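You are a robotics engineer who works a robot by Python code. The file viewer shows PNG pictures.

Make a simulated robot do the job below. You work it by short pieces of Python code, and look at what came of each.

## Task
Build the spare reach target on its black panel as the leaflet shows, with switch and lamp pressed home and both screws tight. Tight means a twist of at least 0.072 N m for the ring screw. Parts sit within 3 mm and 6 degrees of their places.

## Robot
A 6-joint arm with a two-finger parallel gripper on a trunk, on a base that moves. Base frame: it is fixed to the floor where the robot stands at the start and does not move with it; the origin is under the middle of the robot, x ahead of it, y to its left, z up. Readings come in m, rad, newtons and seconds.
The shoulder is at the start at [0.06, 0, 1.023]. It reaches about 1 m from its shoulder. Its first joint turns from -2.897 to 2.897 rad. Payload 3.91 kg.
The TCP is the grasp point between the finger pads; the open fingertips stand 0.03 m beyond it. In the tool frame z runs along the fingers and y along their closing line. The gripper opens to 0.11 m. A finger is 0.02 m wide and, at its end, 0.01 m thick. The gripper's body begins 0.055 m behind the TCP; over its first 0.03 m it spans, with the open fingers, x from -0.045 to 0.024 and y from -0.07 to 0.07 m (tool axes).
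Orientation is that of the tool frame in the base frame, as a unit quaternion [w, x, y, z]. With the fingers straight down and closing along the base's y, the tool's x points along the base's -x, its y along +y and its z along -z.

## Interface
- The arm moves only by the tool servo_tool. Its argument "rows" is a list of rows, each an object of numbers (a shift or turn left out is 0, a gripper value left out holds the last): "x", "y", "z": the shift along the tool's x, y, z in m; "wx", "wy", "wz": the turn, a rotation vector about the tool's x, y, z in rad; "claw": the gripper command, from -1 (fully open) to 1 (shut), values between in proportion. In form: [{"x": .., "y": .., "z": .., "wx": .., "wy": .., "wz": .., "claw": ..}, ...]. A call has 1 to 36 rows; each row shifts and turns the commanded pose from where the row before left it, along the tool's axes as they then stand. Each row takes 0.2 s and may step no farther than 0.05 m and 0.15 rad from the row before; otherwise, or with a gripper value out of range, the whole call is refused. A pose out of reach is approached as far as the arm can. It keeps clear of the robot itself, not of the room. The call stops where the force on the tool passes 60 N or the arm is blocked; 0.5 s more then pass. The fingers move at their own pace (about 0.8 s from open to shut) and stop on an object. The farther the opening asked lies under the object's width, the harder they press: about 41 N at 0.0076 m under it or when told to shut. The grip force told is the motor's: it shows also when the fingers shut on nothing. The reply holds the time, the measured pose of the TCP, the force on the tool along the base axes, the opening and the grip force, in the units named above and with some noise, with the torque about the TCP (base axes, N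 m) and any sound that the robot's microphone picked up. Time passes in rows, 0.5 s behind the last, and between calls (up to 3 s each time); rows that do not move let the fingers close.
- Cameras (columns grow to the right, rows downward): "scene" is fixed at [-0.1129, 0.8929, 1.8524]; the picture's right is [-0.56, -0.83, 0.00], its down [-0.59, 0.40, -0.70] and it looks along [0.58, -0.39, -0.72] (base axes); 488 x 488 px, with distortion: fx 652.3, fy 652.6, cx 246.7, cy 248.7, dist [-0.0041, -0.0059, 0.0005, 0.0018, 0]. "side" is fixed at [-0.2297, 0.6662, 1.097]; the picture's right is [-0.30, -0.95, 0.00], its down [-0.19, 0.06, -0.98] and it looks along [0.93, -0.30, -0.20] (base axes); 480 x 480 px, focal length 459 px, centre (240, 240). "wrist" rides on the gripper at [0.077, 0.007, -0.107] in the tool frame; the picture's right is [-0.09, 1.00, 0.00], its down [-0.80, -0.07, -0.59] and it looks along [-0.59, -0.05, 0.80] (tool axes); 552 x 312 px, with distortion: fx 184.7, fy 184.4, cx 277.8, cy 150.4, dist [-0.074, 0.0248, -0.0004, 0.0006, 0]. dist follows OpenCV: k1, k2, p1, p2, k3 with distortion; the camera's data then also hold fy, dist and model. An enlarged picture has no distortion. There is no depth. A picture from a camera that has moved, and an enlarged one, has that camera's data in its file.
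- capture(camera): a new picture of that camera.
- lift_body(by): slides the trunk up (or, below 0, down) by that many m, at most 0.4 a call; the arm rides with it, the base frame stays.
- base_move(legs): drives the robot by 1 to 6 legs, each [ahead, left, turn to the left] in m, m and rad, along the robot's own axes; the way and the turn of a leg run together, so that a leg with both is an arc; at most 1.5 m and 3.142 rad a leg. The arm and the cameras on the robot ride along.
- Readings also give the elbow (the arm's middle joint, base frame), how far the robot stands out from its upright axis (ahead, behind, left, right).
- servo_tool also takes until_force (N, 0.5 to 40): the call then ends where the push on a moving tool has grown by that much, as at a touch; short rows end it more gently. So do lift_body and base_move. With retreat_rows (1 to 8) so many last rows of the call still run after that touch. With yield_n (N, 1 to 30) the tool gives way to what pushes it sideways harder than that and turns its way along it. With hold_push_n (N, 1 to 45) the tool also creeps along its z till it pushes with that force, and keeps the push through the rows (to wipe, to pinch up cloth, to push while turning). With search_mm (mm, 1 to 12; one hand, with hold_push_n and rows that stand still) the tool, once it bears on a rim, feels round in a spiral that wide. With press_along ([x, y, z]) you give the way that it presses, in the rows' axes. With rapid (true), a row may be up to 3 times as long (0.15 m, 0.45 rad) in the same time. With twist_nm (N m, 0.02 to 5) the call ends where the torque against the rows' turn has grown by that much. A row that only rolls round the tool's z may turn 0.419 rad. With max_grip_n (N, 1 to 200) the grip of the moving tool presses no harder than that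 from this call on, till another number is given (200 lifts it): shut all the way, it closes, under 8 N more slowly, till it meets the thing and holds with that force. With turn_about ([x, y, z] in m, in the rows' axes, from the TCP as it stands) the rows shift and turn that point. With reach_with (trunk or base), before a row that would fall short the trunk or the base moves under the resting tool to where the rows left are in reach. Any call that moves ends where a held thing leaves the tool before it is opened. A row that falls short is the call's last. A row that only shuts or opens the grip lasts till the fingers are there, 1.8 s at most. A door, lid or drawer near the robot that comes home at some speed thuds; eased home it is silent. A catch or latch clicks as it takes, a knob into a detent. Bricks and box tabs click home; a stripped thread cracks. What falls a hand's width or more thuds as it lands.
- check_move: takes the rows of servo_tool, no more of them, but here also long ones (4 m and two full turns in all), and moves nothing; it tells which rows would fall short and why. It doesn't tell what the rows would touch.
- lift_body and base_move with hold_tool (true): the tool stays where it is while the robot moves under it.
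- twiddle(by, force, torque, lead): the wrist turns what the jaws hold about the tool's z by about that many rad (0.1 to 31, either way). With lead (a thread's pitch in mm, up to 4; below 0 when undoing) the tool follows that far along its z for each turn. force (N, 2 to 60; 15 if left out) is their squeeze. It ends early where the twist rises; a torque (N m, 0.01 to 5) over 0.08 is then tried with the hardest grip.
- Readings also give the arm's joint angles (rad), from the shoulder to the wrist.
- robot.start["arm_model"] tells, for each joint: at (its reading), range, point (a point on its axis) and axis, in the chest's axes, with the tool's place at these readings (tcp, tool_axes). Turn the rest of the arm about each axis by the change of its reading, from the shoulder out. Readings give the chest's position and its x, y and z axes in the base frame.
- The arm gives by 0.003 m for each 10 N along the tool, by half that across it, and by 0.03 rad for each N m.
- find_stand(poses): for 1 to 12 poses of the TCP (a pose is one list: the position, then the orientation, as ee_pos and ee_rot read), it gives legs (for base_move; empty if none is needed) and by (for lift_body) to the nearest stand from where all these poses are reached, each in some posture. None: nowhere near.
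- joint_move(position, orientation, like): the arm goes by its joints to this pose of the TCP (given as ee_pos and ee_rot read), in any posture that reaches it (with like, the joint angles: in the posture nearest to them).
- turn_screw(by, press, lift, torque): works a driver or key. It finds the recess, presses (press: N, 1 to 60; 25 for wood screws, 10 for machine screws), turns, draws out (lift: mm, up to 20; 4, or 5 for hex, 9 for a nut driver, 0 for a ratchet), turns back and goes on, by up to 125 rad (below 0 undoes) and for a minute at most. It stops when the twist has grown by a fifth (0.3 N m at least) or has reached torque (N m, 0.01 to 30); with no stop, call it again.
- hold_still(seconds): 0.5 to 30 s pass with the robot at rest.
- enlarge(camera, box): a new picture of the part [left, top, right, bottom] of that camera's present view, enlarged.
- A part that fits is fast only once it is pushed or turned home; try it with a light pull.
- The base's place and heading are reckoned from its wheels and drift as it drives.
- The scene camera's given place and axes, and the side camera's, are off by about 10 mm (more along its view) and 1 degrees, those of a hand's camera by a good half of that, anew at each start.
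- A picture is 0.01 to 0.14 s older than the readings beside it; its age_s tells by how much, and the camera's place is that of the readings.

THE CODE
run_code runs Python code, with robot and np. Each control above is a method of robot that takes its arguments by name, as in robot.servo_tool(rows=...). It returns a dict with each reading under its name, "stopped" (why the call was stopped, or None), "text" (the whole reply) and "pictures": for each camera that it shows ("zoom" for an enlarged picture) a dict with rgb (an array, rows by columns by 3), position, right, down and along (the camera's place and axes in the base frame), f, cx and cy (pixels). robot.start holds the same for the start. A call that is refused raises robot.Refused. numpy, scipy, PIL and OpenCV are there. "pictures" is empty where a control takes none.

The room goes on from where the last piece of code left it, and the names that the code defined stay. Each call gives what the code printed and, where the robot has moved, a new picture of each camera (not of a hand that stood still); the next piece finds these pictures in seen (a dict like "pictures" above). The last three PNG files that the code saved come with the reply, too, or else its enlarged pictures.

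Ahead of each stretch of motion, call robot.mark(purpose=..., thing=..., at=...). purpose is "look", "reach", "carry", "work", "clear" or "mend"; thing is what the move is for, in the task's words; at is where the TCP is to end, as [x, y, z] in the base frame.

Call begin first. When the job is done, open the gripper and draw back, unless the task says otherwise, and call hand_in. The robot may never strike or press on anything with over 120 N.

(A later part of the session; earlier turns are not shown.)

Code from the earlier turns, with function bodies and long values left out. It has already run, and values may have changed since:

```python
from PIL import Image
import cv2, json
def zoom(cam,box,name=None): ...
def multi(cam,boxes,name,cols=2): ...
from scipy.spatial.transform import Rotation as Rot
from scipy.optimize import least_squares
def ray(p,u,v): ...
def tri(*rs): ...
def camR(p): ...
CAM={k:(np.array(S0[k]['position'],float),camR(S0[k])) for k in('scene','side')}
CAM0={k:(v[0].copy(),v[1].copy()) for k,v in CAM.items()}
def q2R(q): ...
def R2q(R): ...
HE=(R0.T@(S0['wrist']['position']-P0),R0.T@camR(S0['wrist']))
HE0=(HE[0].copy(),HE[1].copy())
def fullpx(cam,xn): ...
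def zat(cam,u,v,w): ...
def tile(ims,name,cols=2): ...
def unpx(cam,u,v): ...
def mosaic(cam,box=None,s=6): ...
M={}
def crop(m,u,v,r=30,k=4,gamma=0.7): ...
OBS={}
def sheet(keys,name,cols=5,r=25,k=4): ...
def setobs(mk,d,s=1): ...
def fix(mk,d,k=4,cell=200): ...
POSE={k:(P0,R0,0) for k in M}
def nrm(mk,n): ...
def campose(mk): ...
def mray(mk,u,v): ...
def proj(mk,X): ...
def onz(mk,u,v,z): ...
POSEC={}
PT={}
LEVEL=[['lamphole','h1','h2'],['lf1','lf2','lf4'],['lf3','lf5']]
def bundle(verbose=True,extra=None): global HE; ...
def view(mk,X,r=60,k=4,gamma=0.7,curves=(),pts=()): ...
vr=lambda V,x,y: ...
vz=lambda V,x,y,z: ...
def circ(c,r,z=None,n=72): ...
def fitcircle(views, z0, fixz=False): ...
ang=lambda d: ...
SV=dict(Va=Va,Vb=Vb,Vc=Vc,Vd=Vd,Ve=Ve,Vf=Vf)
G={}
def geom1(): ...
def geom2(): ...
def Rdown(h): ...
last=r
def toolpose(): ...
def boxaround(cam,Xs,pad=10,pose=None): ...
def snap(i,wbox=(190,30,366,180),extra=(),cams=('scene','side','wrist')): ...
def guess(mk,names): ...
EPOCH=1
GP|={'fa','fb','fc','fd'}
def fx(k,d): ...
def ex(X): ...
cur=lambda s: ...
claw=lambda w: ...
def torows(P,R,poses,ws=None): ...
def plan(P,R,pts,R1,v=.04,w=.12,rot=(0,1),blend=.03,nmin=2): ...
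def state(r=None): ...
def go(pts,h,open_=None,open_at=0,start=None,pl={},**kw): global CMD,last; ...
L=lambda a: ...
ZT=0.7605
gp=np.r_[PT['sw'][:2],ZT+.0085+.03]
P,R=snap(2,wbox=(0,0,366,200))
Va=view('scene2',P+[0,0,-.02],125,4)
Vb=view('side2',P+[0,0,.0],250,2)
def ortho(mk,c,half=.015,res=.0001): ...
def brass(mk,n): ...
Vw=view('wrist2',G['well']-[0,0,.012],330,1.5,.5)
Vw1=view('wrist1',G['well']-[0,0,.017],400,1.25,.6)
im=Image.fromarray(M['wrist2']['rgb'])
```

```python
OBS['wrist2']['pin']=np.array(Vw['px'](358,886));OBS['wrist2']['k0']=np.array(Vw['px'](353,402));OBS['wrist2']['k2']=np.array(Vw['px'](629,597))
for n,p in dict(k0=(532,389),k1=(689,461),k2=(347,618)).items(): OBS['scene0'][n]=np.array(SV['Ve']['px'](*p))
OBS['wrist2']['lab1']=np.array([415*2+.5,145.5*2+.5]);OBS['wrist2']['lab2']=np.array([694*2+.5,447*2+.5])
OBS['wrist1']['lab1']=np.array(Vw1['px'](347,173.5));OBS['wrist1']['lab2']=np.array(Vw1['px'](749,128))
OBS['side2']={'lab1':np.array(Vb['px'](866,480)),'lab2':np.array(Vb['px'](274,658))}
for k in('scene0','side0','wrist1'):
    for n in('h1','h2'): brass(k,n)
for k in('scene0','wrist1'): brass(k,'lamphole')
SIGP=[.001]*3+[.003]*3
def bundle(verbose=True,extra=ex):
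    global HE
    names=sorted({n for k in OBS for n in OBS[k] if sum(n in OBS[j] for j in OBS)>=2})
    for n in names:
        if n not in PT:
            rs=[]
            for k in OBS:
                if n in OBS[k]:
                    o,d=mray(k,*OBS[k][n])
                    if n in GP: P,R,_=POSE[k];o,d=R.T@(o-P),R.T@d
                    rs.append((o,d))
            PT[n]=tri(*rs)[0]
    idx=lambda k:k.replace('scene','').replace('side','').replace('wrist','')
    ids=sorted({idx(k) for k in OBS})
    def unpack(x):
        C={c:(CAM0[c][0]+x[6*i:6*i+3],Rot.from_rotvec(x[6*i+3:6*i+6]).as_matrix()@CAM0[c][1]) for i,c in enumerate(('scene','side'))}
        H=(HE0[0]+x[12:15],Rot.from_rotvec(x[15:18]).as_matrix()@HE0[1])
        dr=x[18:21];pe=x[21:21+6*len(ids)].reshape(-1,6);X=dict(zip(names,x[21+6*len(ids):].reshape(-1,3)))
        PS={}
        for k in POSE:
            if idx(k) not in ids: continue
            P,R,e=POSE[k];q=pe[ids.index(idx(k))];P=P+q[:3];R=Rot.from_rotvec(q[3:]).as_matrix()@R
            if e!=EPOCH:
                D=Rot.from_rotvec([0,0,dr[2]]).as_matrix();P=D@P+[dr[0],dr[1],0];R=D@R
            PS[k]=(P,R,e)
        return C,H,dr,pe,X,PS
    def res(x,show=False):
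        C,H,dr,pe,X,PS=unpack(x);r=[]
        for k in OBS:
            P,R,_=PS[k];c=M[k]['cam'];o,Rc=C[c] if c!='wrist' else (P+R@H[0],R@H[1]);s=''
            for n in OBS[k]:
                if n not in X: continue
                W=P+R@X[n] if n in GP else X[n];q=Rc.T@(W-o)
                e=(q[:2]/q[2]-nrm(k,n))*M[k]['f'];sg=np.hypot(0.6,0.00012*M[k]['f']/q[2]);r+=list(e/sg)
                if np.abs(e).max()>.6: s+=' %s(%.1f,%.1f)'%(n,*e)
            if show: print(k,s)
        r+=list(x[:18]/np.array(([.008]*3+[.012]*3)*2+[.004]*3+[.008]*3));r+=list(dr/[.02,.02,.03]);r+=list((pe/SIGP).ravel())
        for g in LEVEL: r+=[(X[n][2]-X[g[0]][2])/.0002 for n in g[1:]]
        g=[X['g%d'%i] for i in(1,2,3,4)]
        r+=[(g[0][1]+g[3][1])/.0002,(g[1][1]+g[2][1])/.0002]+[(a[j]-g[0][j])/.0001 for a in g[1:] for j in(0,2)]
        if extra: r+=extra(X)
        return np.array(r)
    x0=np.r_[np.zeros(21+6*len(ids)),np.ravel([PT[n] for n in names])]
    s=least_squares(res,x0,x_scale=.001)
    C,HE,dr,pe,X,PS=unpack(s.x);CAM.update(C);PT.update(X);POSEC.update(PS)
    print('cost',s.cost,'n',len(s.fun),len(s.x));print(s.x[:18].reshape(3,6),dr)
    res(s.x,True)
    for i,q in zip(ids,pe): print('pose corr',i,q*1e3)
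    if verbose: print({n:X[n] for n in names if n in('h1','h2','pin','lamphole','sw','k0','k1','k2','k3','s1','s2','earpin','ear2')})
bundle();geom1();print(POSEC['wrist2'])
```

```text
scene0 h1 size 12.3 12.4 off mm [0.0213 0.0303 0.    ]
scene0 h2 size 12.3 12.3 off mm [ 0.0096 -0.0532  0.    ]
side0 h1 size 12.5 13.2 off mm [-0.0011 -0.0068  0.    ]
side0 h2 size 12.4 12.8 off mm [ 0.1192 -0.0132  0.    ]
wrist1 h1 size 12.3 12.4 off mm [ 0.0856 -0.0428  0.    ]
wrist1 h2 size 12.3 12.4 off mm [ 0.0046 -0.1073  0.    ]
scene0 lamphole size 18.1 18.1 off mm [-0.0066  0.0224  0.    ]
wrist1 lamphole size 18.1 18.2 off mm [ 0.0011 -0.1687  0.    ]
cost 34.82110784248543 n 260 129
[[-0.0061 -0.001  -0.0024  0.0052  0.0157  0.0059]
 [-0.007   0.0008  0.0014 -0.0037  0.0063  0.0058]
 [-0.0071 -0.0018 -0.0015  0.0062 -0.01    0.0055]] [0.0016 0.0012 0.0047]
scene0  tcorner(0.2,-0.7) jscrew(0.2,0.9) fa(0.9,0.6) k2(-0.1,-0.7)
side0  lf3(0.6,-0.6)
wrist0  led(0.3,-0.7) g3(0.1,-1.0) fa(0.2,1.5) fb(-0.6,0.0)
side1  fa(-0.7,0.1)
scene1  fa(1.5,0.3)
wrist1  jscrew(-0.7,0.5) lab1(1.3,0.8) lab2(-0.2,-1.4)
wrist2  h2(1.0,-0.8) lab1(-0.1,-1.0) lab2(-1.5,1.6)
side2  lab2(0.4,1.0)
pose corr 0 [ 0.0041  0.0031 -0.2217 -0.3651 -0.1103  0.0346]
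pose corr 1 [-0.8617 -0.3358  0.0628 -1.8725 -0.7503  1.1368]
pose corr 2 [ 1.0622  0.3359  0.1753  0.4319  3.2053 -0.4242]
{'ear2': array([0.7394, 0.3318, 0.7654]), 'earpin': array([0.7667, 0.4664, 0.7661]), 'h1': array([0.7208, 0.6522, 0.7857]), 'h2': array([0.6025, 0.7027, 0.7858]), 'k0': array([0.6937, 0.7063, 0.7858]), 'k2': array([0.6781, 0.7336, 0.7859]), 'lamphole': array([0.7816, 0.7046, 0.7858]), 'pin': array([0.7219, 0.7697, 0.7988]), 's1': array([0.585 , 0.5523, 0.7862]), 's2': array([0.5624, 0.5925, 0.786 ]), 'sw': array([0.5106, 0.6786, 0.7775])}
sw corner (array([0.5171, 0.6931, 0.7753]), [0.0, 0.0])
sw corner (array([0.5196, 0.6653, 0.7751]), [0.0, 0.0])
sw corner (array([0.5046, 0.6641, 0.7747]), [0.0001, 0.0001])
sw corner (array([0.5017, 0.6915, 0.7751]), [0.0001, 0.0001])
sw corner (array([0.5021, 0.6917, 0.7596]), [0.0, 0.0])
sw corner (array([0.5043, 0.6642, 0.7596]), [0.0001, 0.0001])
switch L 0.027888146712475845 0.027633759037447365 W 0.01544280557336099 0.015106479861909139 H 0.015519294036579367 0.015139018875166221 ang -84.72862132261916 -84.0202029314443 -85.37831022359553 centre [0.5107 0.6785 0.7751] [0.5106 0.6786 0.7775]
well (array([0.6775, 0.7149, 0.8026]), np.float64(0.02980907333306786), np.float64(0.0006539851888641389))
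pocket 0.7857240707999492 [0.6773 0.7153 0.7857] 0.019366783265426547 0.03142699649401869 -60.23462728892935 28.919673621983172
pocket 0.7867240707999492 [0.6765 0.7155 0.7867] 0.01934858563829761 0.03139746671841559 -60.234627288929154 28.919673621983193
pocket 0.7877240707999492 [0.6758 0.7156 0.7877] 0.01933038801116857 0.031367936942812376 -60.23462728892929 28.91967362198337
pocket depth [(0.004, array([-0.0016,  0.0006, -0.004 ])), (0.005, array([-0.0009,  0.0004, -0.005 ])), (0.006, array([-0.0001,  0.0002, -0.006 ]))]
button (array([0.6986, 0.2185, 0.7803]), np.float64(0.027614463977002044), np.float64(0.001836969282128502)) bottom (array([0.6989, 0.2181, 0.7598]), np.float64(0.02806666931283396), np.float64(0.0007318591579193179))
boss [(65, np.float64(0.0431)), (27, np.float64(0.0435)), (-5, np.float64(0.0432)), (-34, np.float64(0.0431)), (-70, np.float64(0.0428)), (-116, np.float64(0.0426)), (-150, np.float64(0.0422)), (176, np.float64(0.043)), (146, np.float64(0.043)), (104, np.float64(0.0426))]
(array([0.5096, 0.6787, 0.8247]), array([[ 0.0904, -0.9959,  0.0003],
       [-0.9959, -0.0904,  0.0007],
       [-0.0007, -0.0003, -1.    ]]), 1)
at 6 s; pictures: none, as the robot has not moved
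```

```python
ZT=0.7596
gp=np.r_[PT['sw'][:2],ZT+.0083+.03]
Pm,Rm=toolpose();CORR=(POSEC['wrist2'][0]-Pm,POSEC['wrist2'][1]@Rm.T)
def true():
    P,R=toolpose();return P+CORR[0],CORR[1]@R
go([gp],275.3,start=true())
print(true()[0]-gp)
P,R=snap(3,wbox=(0,40,366,200))
for n in('h1','h2'): brass('wrist3',n)
guess('wrist3',['sw'])
sheet([('wrist3','sw')],'a.png',r=100,k=2,cols=1)
tile([view('side3',P+[0,0,-.03],100,4),view('scene3',P+[0,0,-.03],100,4)],'b.png')
```

```text
t: 6.9
ee_pos: [0.5109, 0.6751, 0.7961]
ee_rot: [-0.001, 0.737, -0.676, 0.003]
ft_force: [-0.5, -0.1, -0.1]
ft_torque: [0.02, -0.02, 0.01]
opening: 0.0342
grasp_force: 0.1
joint angles: [-0.686, 0.906, 0.0, 1.644, -0.009, 0.59, -0.466]
joints allow a turn about the tool's z of: [3.491, -2.443]
trunk travel left (down, up): [-0.438, 0.102]
chest position: [0.2215, 0.2386, 1.0234]
POSE [0.51   0.6759 0.7971] heading 275.20 z axis [ 0.0055 -0.     -1.    ]
rows 2 err mm [-0.5878 -2.6065 -0.8042] deg [-0.0013 -0.3158 -0.0975]
[ 0.0005 -0.0023 -0.0006]
wrist3 h1 size 17.0 29.7 off mm [-10.2965  10.0243   0.    ]
wrist3 h2 size 12.5 12.6 off mm [0.9045 0.5863 0.    ]
at 7 s; pictures: scene, wrist, side, a.png, b.png
```

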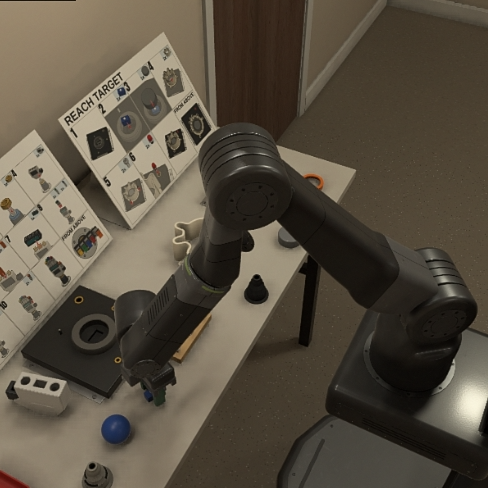

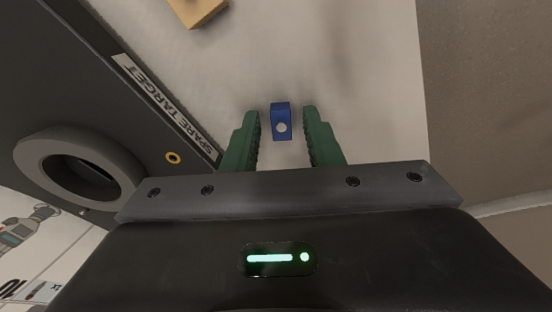

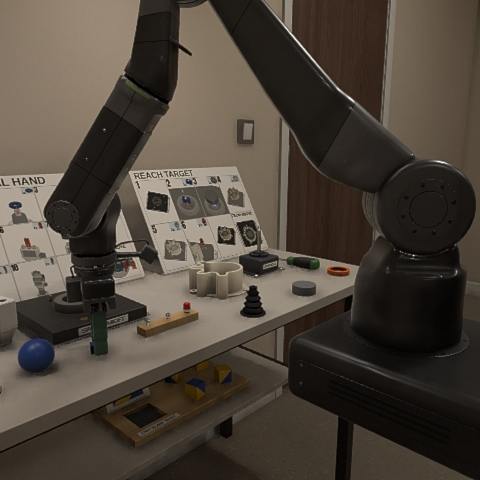

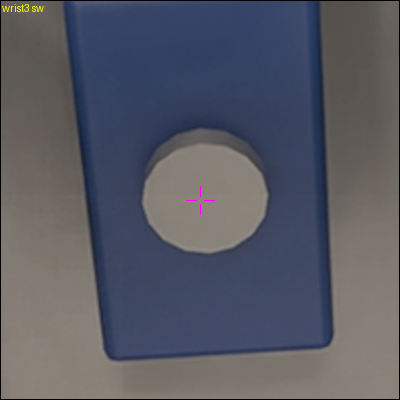

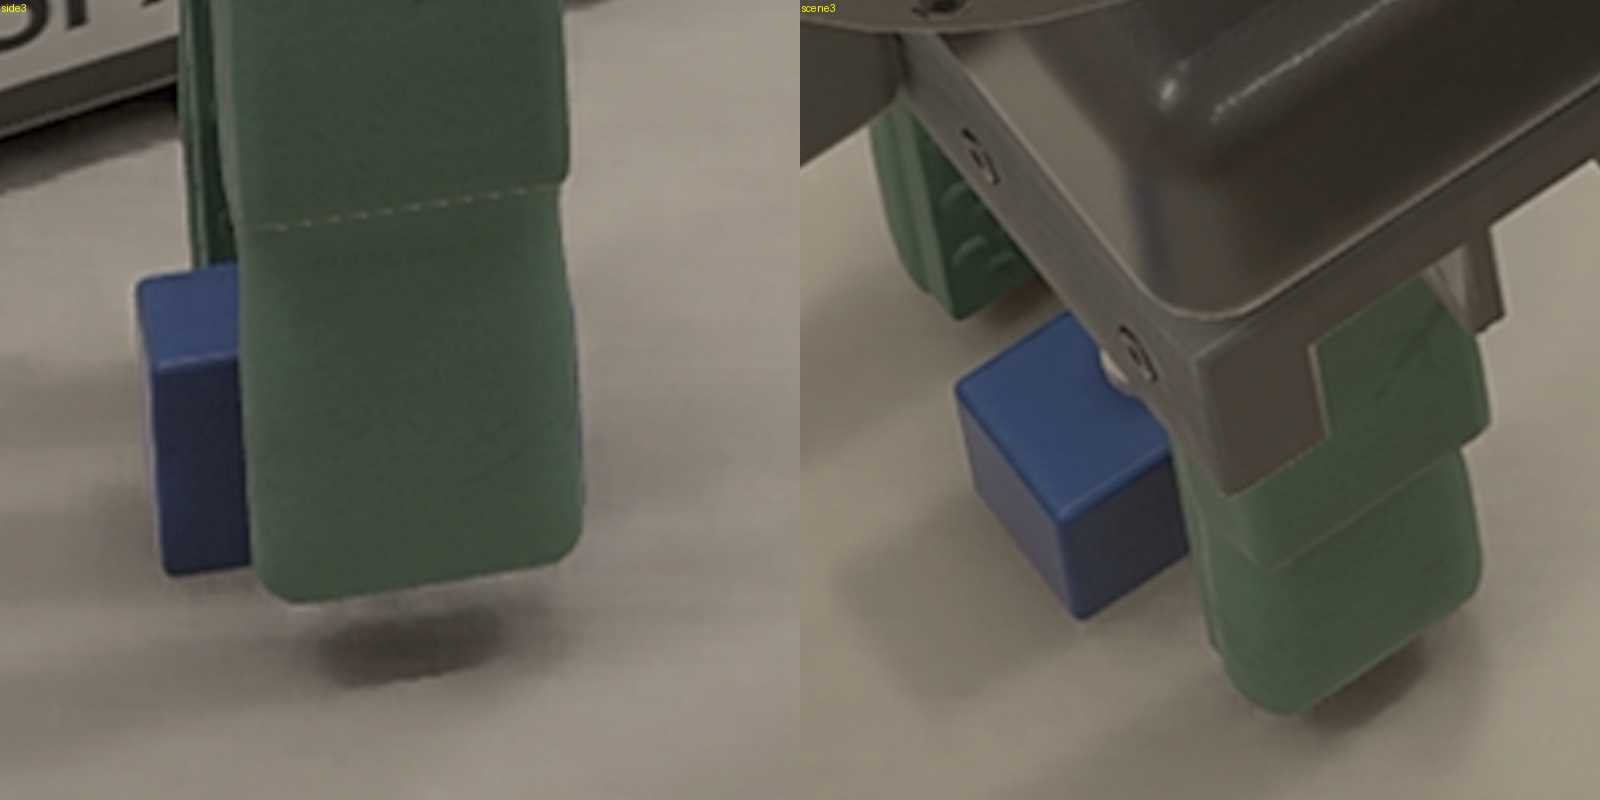

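```python
OBS['wrist3'].pop('h1');fix('wrist3',dict(sw=(205,198)),k=2,cell=400)
P,R=true()
rows=torows(P,R,[(gp+[0,0,.0003],Rdown(275.3))]*2,[.024,.024])
print(rows)
last=robot.servo_tool(rows=rows);state(last);print((true()[0]-gp)*1e3)
p=last['pictures'].get('wrist');
if p: R_=camR(p)@HE0[1].T;print('reply cam',np.array(p['position'])-R_@HE0[0])
```

```text
[{'x': -0.0023043705979695563, 'y': 0.0002653770641881165, 'z': -0.0009290198595499238, 'wx': -0.002333773230185404, 'wy': 0.00018980627813207102, 'wz': -0.00212762417852894, 'claw': 0.5636363636363636}, {'x': 0.0, 'y': 0.0, 'z': 0.0, 'wx': 0.0, 'wy': 0.0, 'wz': 0.0, 'claw': 0.5636363636363636}]
t: 8.0
ee_pos: [0.5105, 0.6781, 0.7972]
ee_rot: [0.001, 0.74, -0.672, -0.002]
ft_force: [-0.2, 0.0, -0.4]
ft_torque: [0.02, 0.0, -0.02]
opening: 0.0242
grasp_force: 0.1
joint angles: [-0.686, 0.906, 0.0, 1.632, 0.005, 0.604, -0.487]
joints allow a turn about the tool's z of: [3.491, -2.443]
trunk travel left (down, up): [-0.438, 0.102]
chest position: [0.2215, 0.2386, 1.0234]
POSE [0.5101 0.679  0.7981] heading 275.58 z axis [-0.0027 -0.0002 -1.    ]
[0.5846 0.8023 0.3612]
at 8 s; pictures: scene, wrist, side
```

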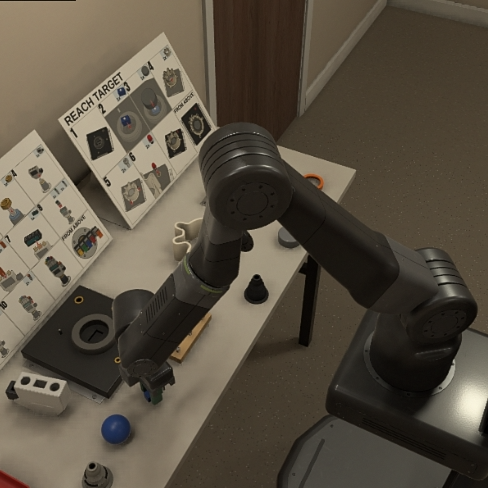

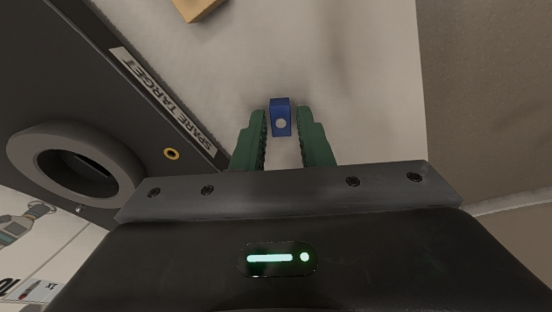

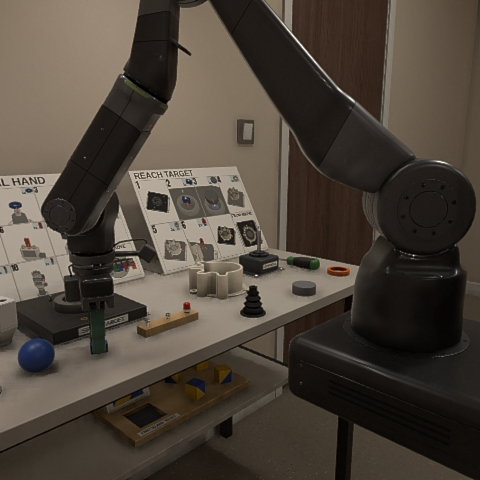

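```python
last=robot.servo_tool(rows=[{'claw':1}]);state(last)
P,R=snap(4,wbox=(0,40,366,200))
brass('wrist4','h2')
Vw=view('wrist4',P+R@[0,0,.028],160,3);tile([Vw],'a.png',1)
tile([view('side4',P+[0,0,-.03],100,3),view('scene4',P+[0,0,-.03],100,3)],'b.png')
```

```text
t: 8.8
ee_pos: [0.51, 0.6786, 0.7973]
ee_rot: [0.002, 0.74, -0.672, -0.001]
ft_force: [0.2, 0.4, 0.1]
mean force: [-0.18, -0.25, -0.14]
ft_torque: [0.05, -0.02, 0.02]
opening: 0.015
grasp_force: 40.7
joint angles: [-0.688, 0.906, 0.0, 1.63, 0.005, 0.607, -0.485]
joints allow a turn about the tool's z of: [3.491, -2.443]
trunk travel left (down, up): [-0.438, 0.102]
chest position: [0.2215, 0.2386, 1.0234]
POSE [0.5101 0.6791 0.7972] heading 275.54 z axis [-0.0035 -0.0026 -1.    ]
wrist4 h2 size 12.3 12.3 off mm [ 0.3939 -1.6679  0.    ]
at 9 s; pictures: scene, wrist, side, a.png, b.png
```

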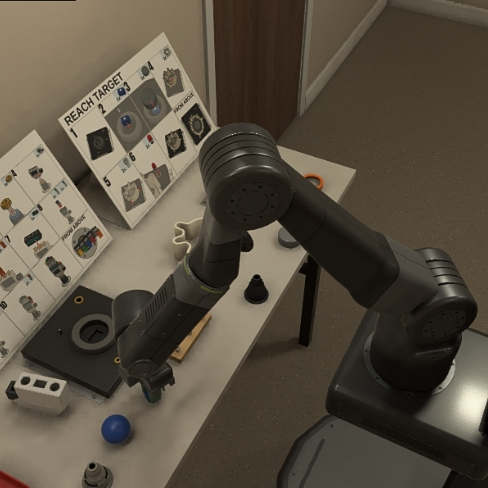

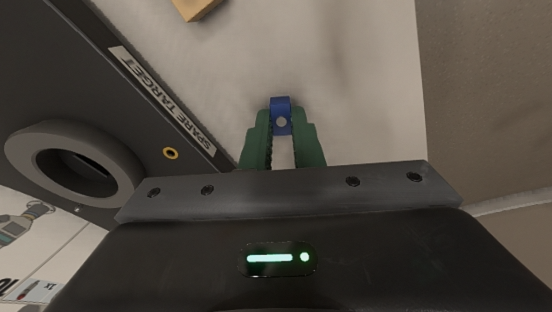

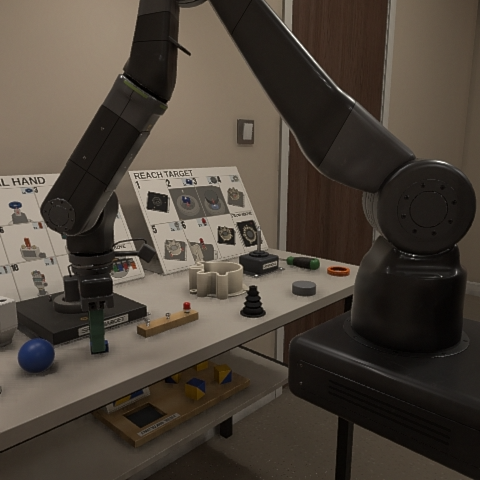

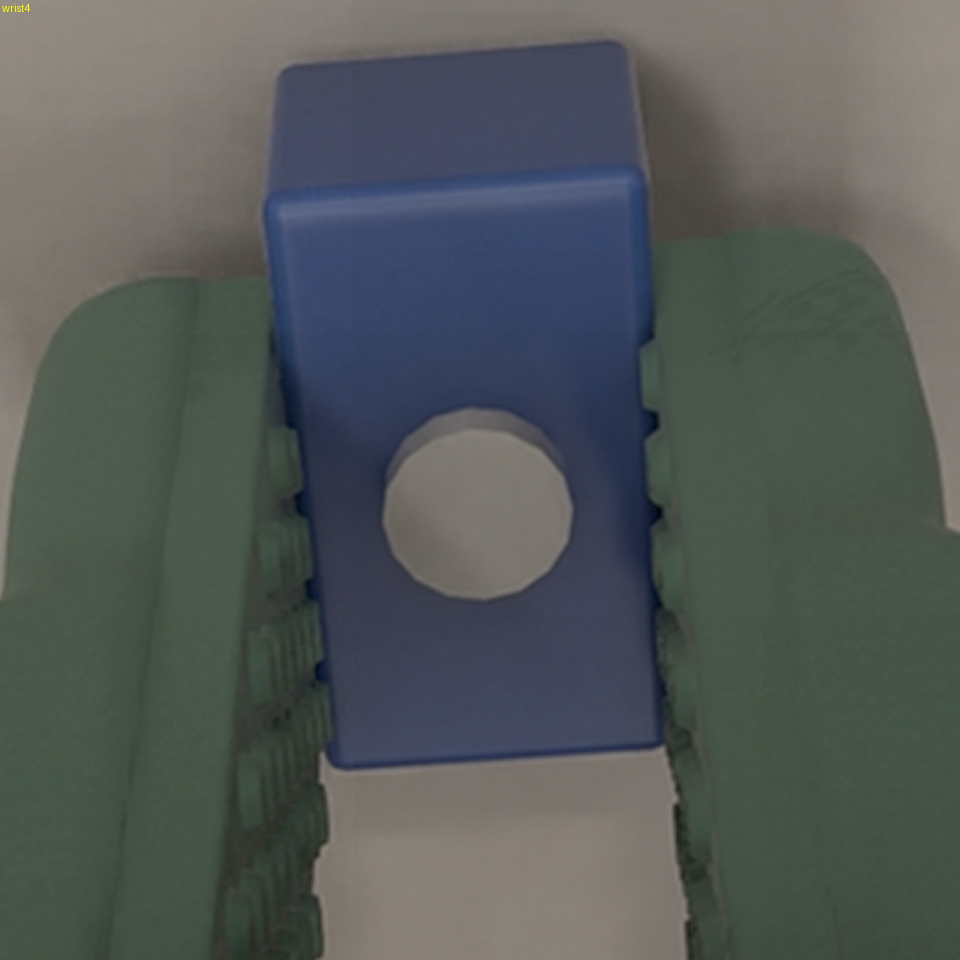

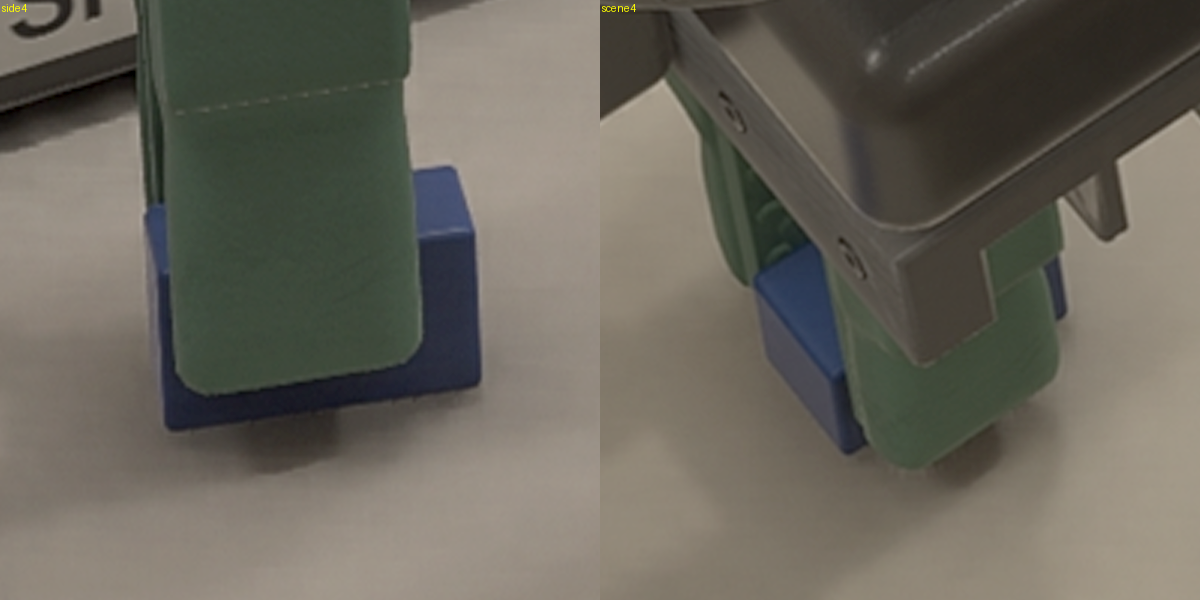

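```python
def tproj(mk,X):
    m=M[mk];c=(np.asarray(X,float)-HE[0])@HE[1]
    return np.stack([m['cx']+m['f']*c[...,0]/c[...,2],m['cy']+m['f']*c[...,1]/c[...,2]],-1)
def swfit(V,picks):
    l,w,h=.0139,.0077,.0155
    mod=dict(b0=(l,-w,0),b1=(l,w,0),t0=(l,-w,-h),t1=(l,w,-h),t2=(-l,-w,-h),t3=(-l,w,-h),c=(0,0,-.0179))
    X=np.array([mod[k] for k in picks]);uv=np.array([V['px'](*picks[k]) for k in picks])
    s=least_squares(lambda x:np.r_[(tproj(V['mk'],X@Rot.from_rotvec(x[3:]).as_matrix().T+x[:3])-uv).ravel(),x[3:]/.01],[0,0,.038,0,0,0],x_scale=.001)
    print('switch bottom in tool',s.x,s.fun.round(1));return s.x
swx=swfit(Vw,dict(b0=(279,65),b1=(628,39),t0=(262,196),t1=(648,166),t2=(329,773),t3=(668,748),c=(478,514)))
P,R=toolpose();P=P+[-.0004,.0017,0]
pk=np.array([.6773,.7152,PT['h1'][2]])
hov=pk+[0,0,.038+.026]
robot.mark(purpose='carry',thing='switch',at=L(pk+[0,0,.031]))
go([P+[0,0,.075],hov+[0,0,.022],hov],299.6,start=(P,Rdown(275.4)),pl=dict(rot=(.2,.9),v=.035))
P,R=snap(5,wbox=(60,0,480,185))
for n in('h1','h2','lamphole'): brass('wrist5',n)
Vw=view('wrist5',P+R@[0,0,.045],250,2,.55);tile([Vw],'a.png',1)
tile([view('side5',P+[0,0,-.04],120,3),view('scene5',P+[0,0,-.04],120,3)],'b.png')
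```

```text
switch bottom in tool [ 0.0028  0.0001  0.0369  0.0012 -0.0143  0.0129] [ 0.6 -1.  -0.9 -1.4  1.4  0.2 -1.9  0.7  0.9  0.2 -0.1  1.   0.1  0.2  0.1 -1.4  1.3]
t: 11.2
ee_pos: [0.6772, 0.7113, 0.8506]
ee_rot: [0.001, 0.863, -0.504, 0.001]
ft_force: [-0.1, 0.0, -0.7]
ft_torque: [-0.01, -0.01, -0.02]
opening: 0.015
grasp_force: 40.8
joint angles: [-0.443, 0.984, 0.0, 1.192, 0.0, 0.967, -1.143]
joints allow a turn about the tool's z of: [4.014, -1.745]
trunk travel left (down, up): [-0.438, 0.102]
chest position: [0.2203, 0.2382, 1.0228]
POSE [0.6772 0.7135 0.8518] heading 299.58 z axis [-0.0011 -0.001  -1.    ]
rows 10 err mm [-0.1489 -1.7089  2.0414] deg [-0.0568  0.0622 -0.0188]
wrist5 h1 size 12.4 12.4 off mm [-1.2727 -0.3347  0.    ]
wrist5 h2 size 12.4 12.4 off mm [-2.176 -0.155  0.   ]
wrist5 lamphole size 18.2 18.3 off mm [-0.8621  0.1327  0.    ]
at 11 s; pictures: scene, wrist, side, a.png, b.png
```

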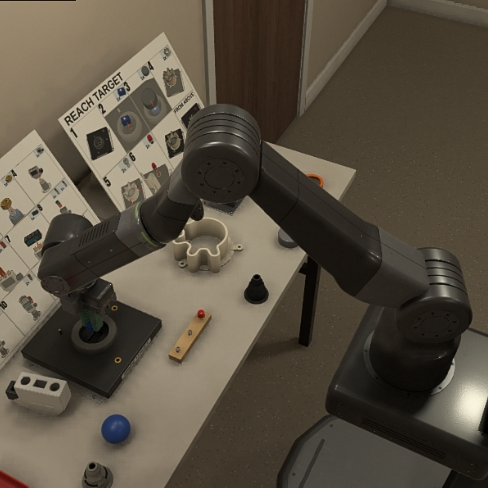

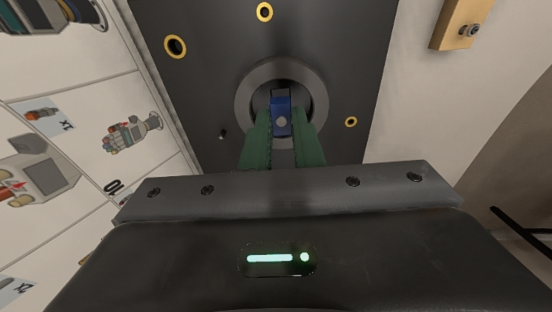

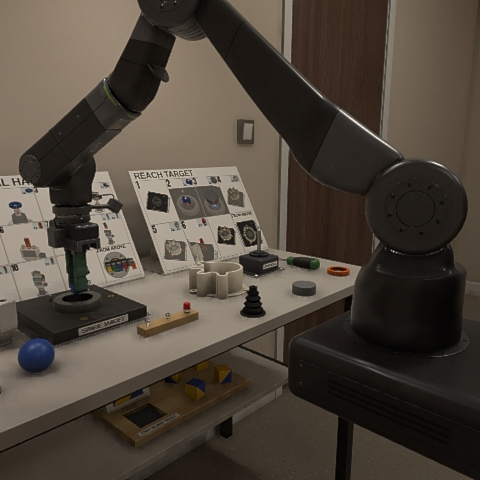

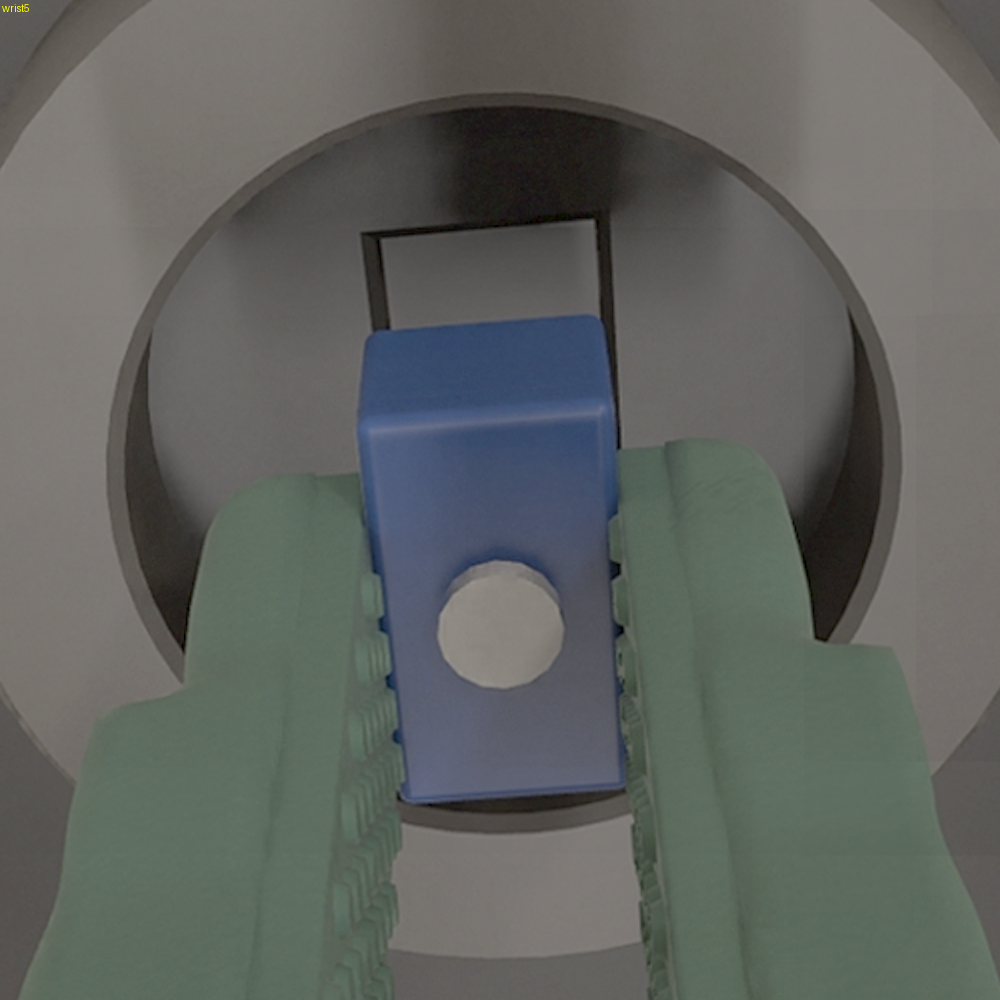

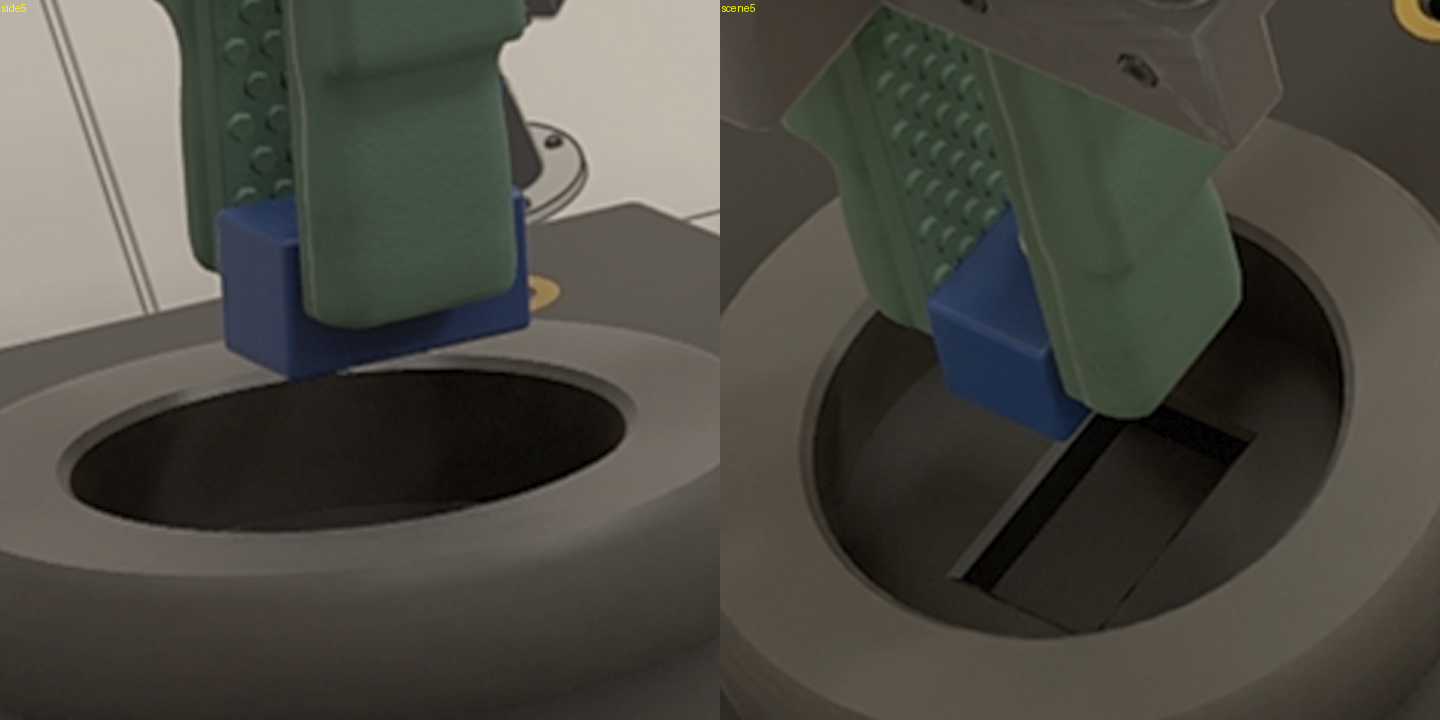

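```python
Va=view('side5',P+[0,0,-.04],120,3);Vb=view('scene5',P+[0,0,-.04],120,3)
OBS['wrist5']['k0']=np.array(Vw['px'](359.5,232.5));OBS['wrist5']['k1']=np.array(Vw['px'](609,210))
OBS.pop('wrist4');
cs={n:tri(vr(Va,*a),vr(Vb,b[0]-720,b[1])) for n,a,b in(('t2',(217,212),(924,303)),('t3',(286,244),(1046,356)),('b3',(292,381),(1063,443)),('b2',(223,347),(944,392)))}
print(cs)
LEVEL[0]=['h1','h2','lamphole','k0','k1','k2']
bundle()
Pc,Rc,_=POSEC['wrist5'];print(Pc,ang(Rc[:,0])%360,Rc[:,2])
for n in cs: print(n,Rc.T@(cs[n][0]-Pc))
swx=swfit(Vw,dict(b0=(367,331),b1=(601,313),t0=(357,419),t1=(613,398),t2=(402,804),t3=(628,788),c=(501,631)))
pk=(PT['k1']+PT['k2'])/2;print('pocket',pk,ang(PT['k0']-PT['k2']),'in tool',Rc.T@(pk-Pc))
guess('wrist5',['pin']);sheet([('wrist5','pin')],'a.png',r=50,k=4,cols=1)
```

```text
{'t2': (array([0.6803, 0.7272, 0.8288]), [0.0, 0.0]), 't3': (array([0.6666, 0.7194, 0.8288]), [0.0002, 0.0002]), 'b3': (array([0.6668, 0.72  , 0.8133]), [0.0, 0.0]), 'b2': (array([0.68  , 0.7277, 0.8136]), [0.0002, 0.0002])}
cost 37.052465287122025 n 291 144
[[-0.0047 -0.003  -0.0046  0.0054  0.0157  0.0071]
 [-0.005  -0.0007  0.0013 -0.0035  0.0062  0.007 ]
 [-0.0073 -0.0019 -0.0011  0.0061 -0.0098  0.0053]] [0.0022 0.002  0.0057]
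scene0  tcorner(0.2,-0.7) jscrew(0.2,0.9) fa(0.9,0.6)
side0  lf3(0.6,-0.6)
wrist0  led(0.3,-0.8) g3(0.2,-1.0) fa(0.2,1.5) fb(-0.6,0.1)
side1  fa(-0.7,0.1)
scene1  fa(1.5,0.3)
wrist1  jscrew(-0.7,0.5) lab1(1.3,0.7) lab2(-0.2,-1.4)
wrist2  h2(0.9,-0.6) lab1(-0.3,-1.0) lab2(-1.5,1.6)
side2  lab2(0.5,1.0)
wrist3 
wrist5 
pose corr 0 [ 0.0055  0.0049 -0.1418 -0.2895 -0.2206  0.0368]
pose corr 1 [-1.2859 -0.2873  0.2083 -1.7579 -0.8608  2.1112]
pose corr 2 [ 0.8203 -0.0997  0.8791  0.4229  2.506   0.0919]
pose corr 3 [ 0.0796  0.4399 -0.5383 -0.1605  1.0806 -0.7096]
pose corr 5 [ 0.5336 -0.0001 -0.3559 -0.0602 -0.5151 -0.51  ]
{'ear2': array([0.7389, 0.3325, 0.7663]), 'earpin': array([0.7659, 0.4668, 0.7671]), 'h1': array([0.7199, 0.652 , 0.7866]), 'h2': array([0.6019, 0.7022, 0.7867]), 'k0': array([0.6929, 0.7059, 0.7866]), 'k1': array([0.676 , 0.6964, 0.7866]), 'k2': array([0.6774, 0.7331, 0.7867]), 'lamphole': array([0.7805, 0.7043, 0.7867]), 'pin': array([0.721 , 0.7691, 0.7996]), 's1': array([0.5847, 0.5522, 0.7871]), 's2': array([0.5621, 0.5922, 0.7869]), 'sw': array([0.5104, 0.678 , 0.7784])}
[0.6777 0.7135 0.8514] 299.55196674116235 [-0.0006 -0.0011 -1.    ]
t2 [-0.0106 -0.009   0.0226]
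t3 [-0.0106  0.0067  0.0227]
b3 [-0.011   0.0062  0.0381]
b2 [-0.0112 -0.0091  0.0378]
switch bottom in tool [ 0.0028  0.0001  0.0369  0.0013 -0.014   0.0109] [ 0.8 -1.  -1.1 -1.2  0.9  0.1 -1.4  0.8  0.7  0.3 -0.   0.6  0.   0.3  0.1 -1.4  1.1]
pocket [0.6767 0.7147 0.7866] -60.23181961203934 in tool [-0.0016  0.0002  0.0648]
at 11 s; pictures: a.png
```

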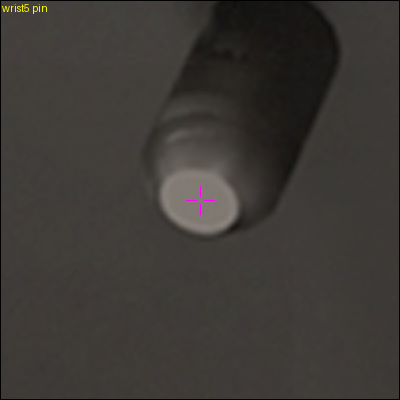

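```python
def pnp(i,quiet=False):
    mk='wrist%s'%i;P,R,_=POSE[mk];ns=[n for n in OBS[mk] if n in PT]
    def f(x):
        Pp,Rp=P+x[:3],Rot.from_rotvec(x[3:]).as_matrix()@R
        return np.r_[np.ravel([tproj(mk,Rp.T@(PT[n]-Pp))-OBS[mk][n] for n in ns]),x/np.array([.0015]*3+[.002]*3)]
    s=least_squares(f,np.zeros(6),x_scale=.001);Pp,Rp=P+s.x[:3],Rot.from_rotvec(s.x[3:]).as_matrix()@R
    for c in('wrist','side','scene'): POSEC[c+str(i)]=(Pp,Rp,1)
    print('PnP',Pp,'heading %.2f'%(ang(Rp[:,0])%360),'z',Rp[:,2],'corr',(s.x*1e3).round(2),'res',s.fun[:-6].round(1));return Pp,Rp
swo=np.array([.0028,-.0001,.037])
Rt=Rdown(299.9)
tp=pk+[0,0,.0035]-Rt@swo
go([tp+[0,0,.008],tp],Rt,start=(Pc,Rc),pl=dict(nmin=4))
P,R=snap(6,wbox=(130,0,400,185))
for n in('h2','lamphole'): brass('wrist6',n)
Pc,Rc=pnp(6)
guess('wrist6',['pin']);sheet([('wrist6','pin')],'c.png',r=50,k=4,cols=1)
print('pocket from switch',Rc.T@(pk-Pc)-swo)
Vw=view('wrist6',P+R@[0,0,.035],200,2,.55,pts=[PT['k0'],PT['k1']]);tile([Vw],'a.png',1)
tile([view('side6',P+[0,0,-.03],120,3),view('scene6',P+[0,0,-.03],120,3,.5)],'b.png')
```

```text
t: 12.4
ee_pos: [0.6761, 0.7168, 0.8249]
ee_rot: [0.003, 0.866, -0.5, -0.001]
ft_force: [-1.1, 0.3, 0.0]
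ft_torque: [-0.01, 0.01, 0.03]
opening: 0.015
grasp_force: 41.3
joint angles: [-0.452, 1.028, 0.0, 1.185, 0.0, 0.932, -1.143]
joints allow a turn about the tool's z of: [4.014, -1.745]
trunk travel left (down, up): [-0.438, 0.102]
chest position: [0.2203, 0.2383, 1.0228]
POSE [0.6736 0.717  0.8268] heading 300.02 z axis [-0.0041 -0.0044 -1.    ]
rows 4 err mm [-1.6268 -0.1515 -0.287 ] deg [-0.2525  0.237   0.1212]
wrist6 h2 size 12.3 12.3 off mm [-1.926  -1.6668  0.    ]
wrist6 lamphole size 18.0 18.1 off mm [-1.6004 -1.8743  0.    ]
PnP [0.6752 0.7188 0.8266] heading 300.07 z [-0.0036 -0.0043 -1.    ] corr [ 1.66  1.83 -0.25  0.14 -0.52  0.8 ] res [-0.  -0.2 -0.1  0.1]
pocket from switch [0.0014 0.0007 0.003 ]
at 12 s; pictures: scene, wrist, side, c.png, a.png, b.png
```

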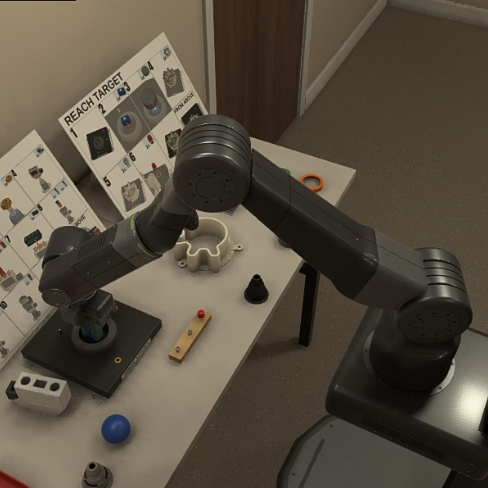

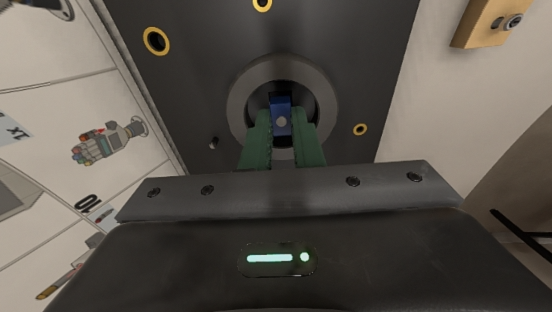

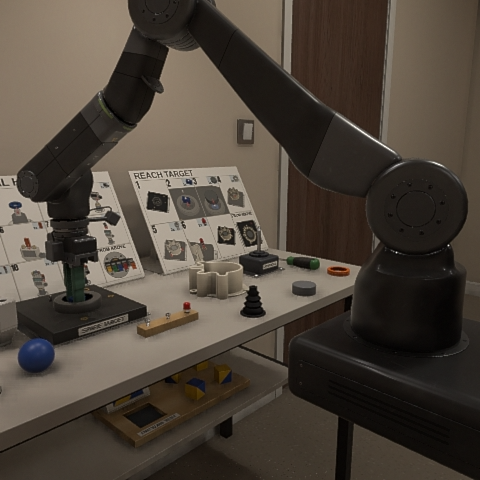

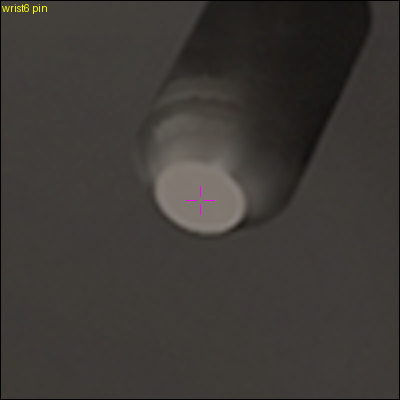

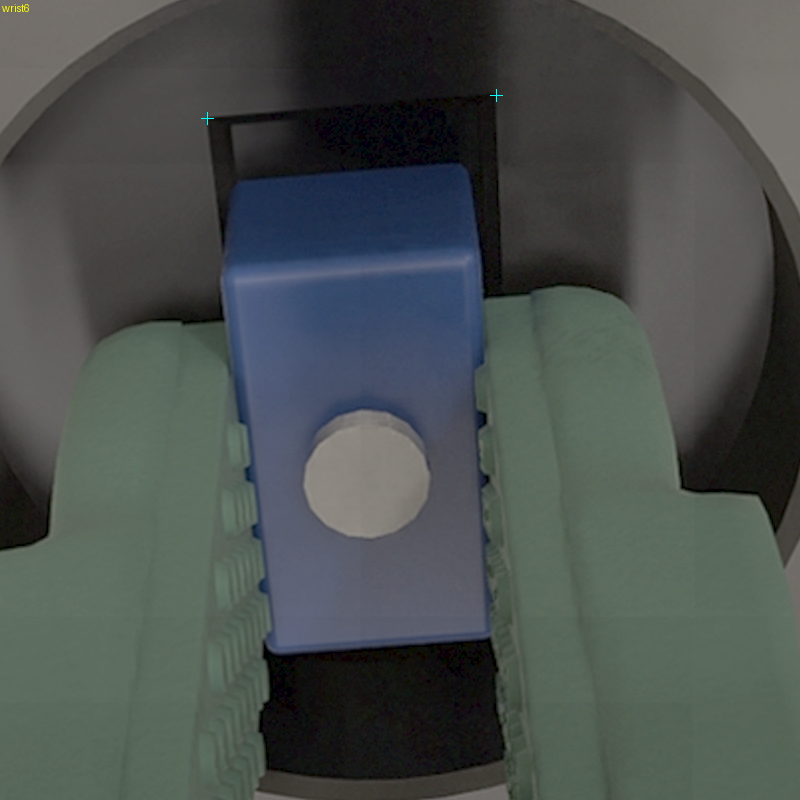

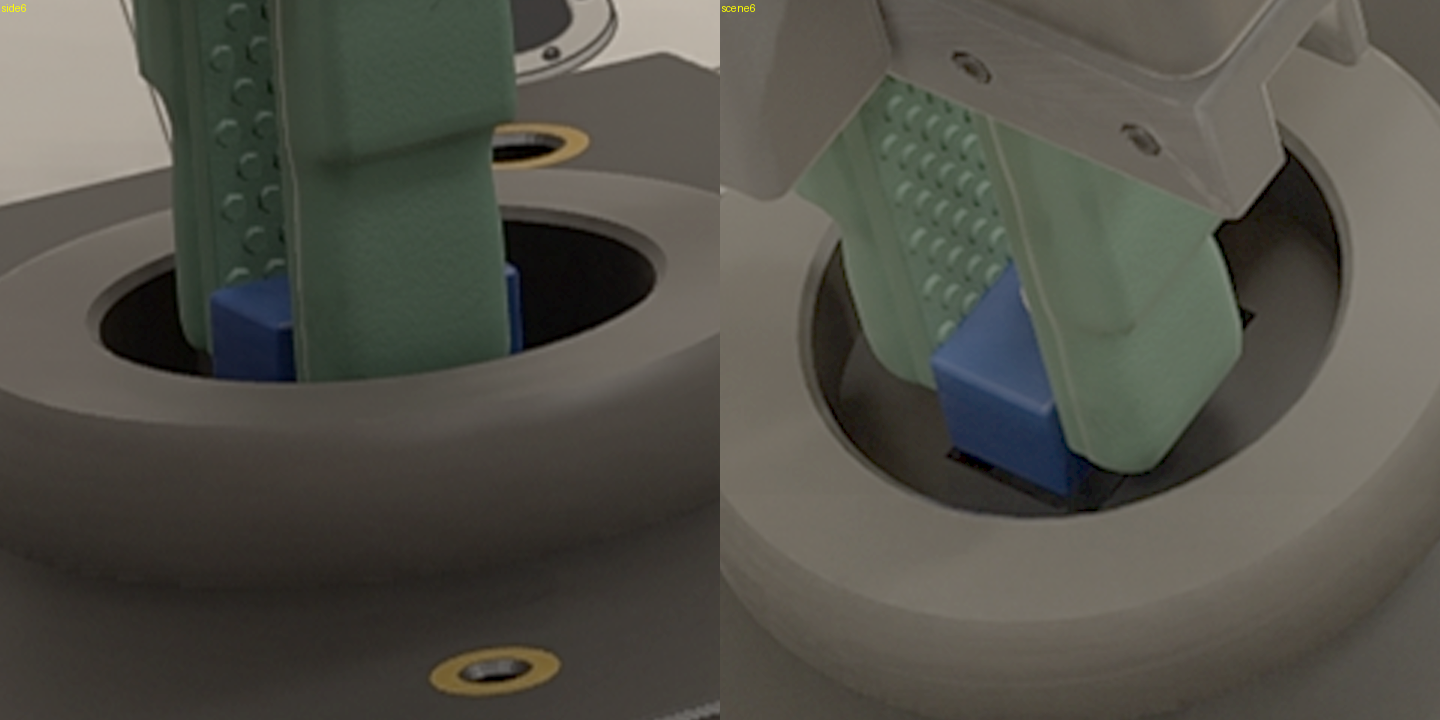

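```python
def loc(i,names=('h2','lamphole'),wbox=(130,0,400,185),cams=('scene','side','wrist')):
    snap(i,wbox=wbox,cams=cams)
    for n in names: brass('wrist%s'%i,n)
    out=pnp(i);LOCOBS['wrist%s'%i]=OBS.pop('wrist%s'%i);return out
LOCOBS={}
robot.mark(purpose='work',thing='switch',at=L(pk+[0,0,.030]))
last=robot.servo_tool(rows=[dict(x=.0011,y=.0006,z=.002)]+[dict(z=.002)]*6,until_force=10);state(last)
Pc,Rc=loc(7);print('pocket from switch',Rc.T@(pk-Pc)-swo)
Vw=view('wrist7',Pc+Rc@[0,0,.035],200,2,.55,pts=[PT['k0'],PT['k1']])
tile([Vw,view('scene7',Pc+[0,0,-.03],100,4,.5)],'a.png')
```

```text
t: 14.1
ee_pos: [0.6762, 0.7156, 0.8165]
ee_rot: [0.001, 0.866, -0.5, 0.0]
ft_force: [-1.2, -2.4, 9.6]
ft_torque: [0.05, -0.03, -0.04]
opening: 0.015
grasp_force: 41.0
joint angles: [-0.45, 1.044, 0.0, 1.19, 0.0, 0.909, -1.145]
joints allow a turn about the tool's z of: [4.014, -1.745]
trunk travel left (down, up): [-0.438, 0.102]
chest position: [0.2212, 0.2384, 1.0232]
POSE [0.6747 0.7166 0.8163] heading 300.15 z axis [-0.0047 -0.0016 -1.    ]
wrist7 h2 size 12.2 12.3 off mm [-0.5963 -0.6528  0.    ]
wrist7 lamphole size 17.9 17.9 off mm [-1.0648 -0.6358  0.    ]
PnP [0.6755 0.7171 0.8167] heading 300.15 z [-0.0046 -0.0016 -1.    ] corr [ 0.87  0.51  0.36  0.02 -0.08 -0.12] res [-0.  0. -0. -0.]
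pocket from switch [-0.0002  0.0001 -0.0069]
at 14 s; pictures: scene, wrist, side, a.png
```

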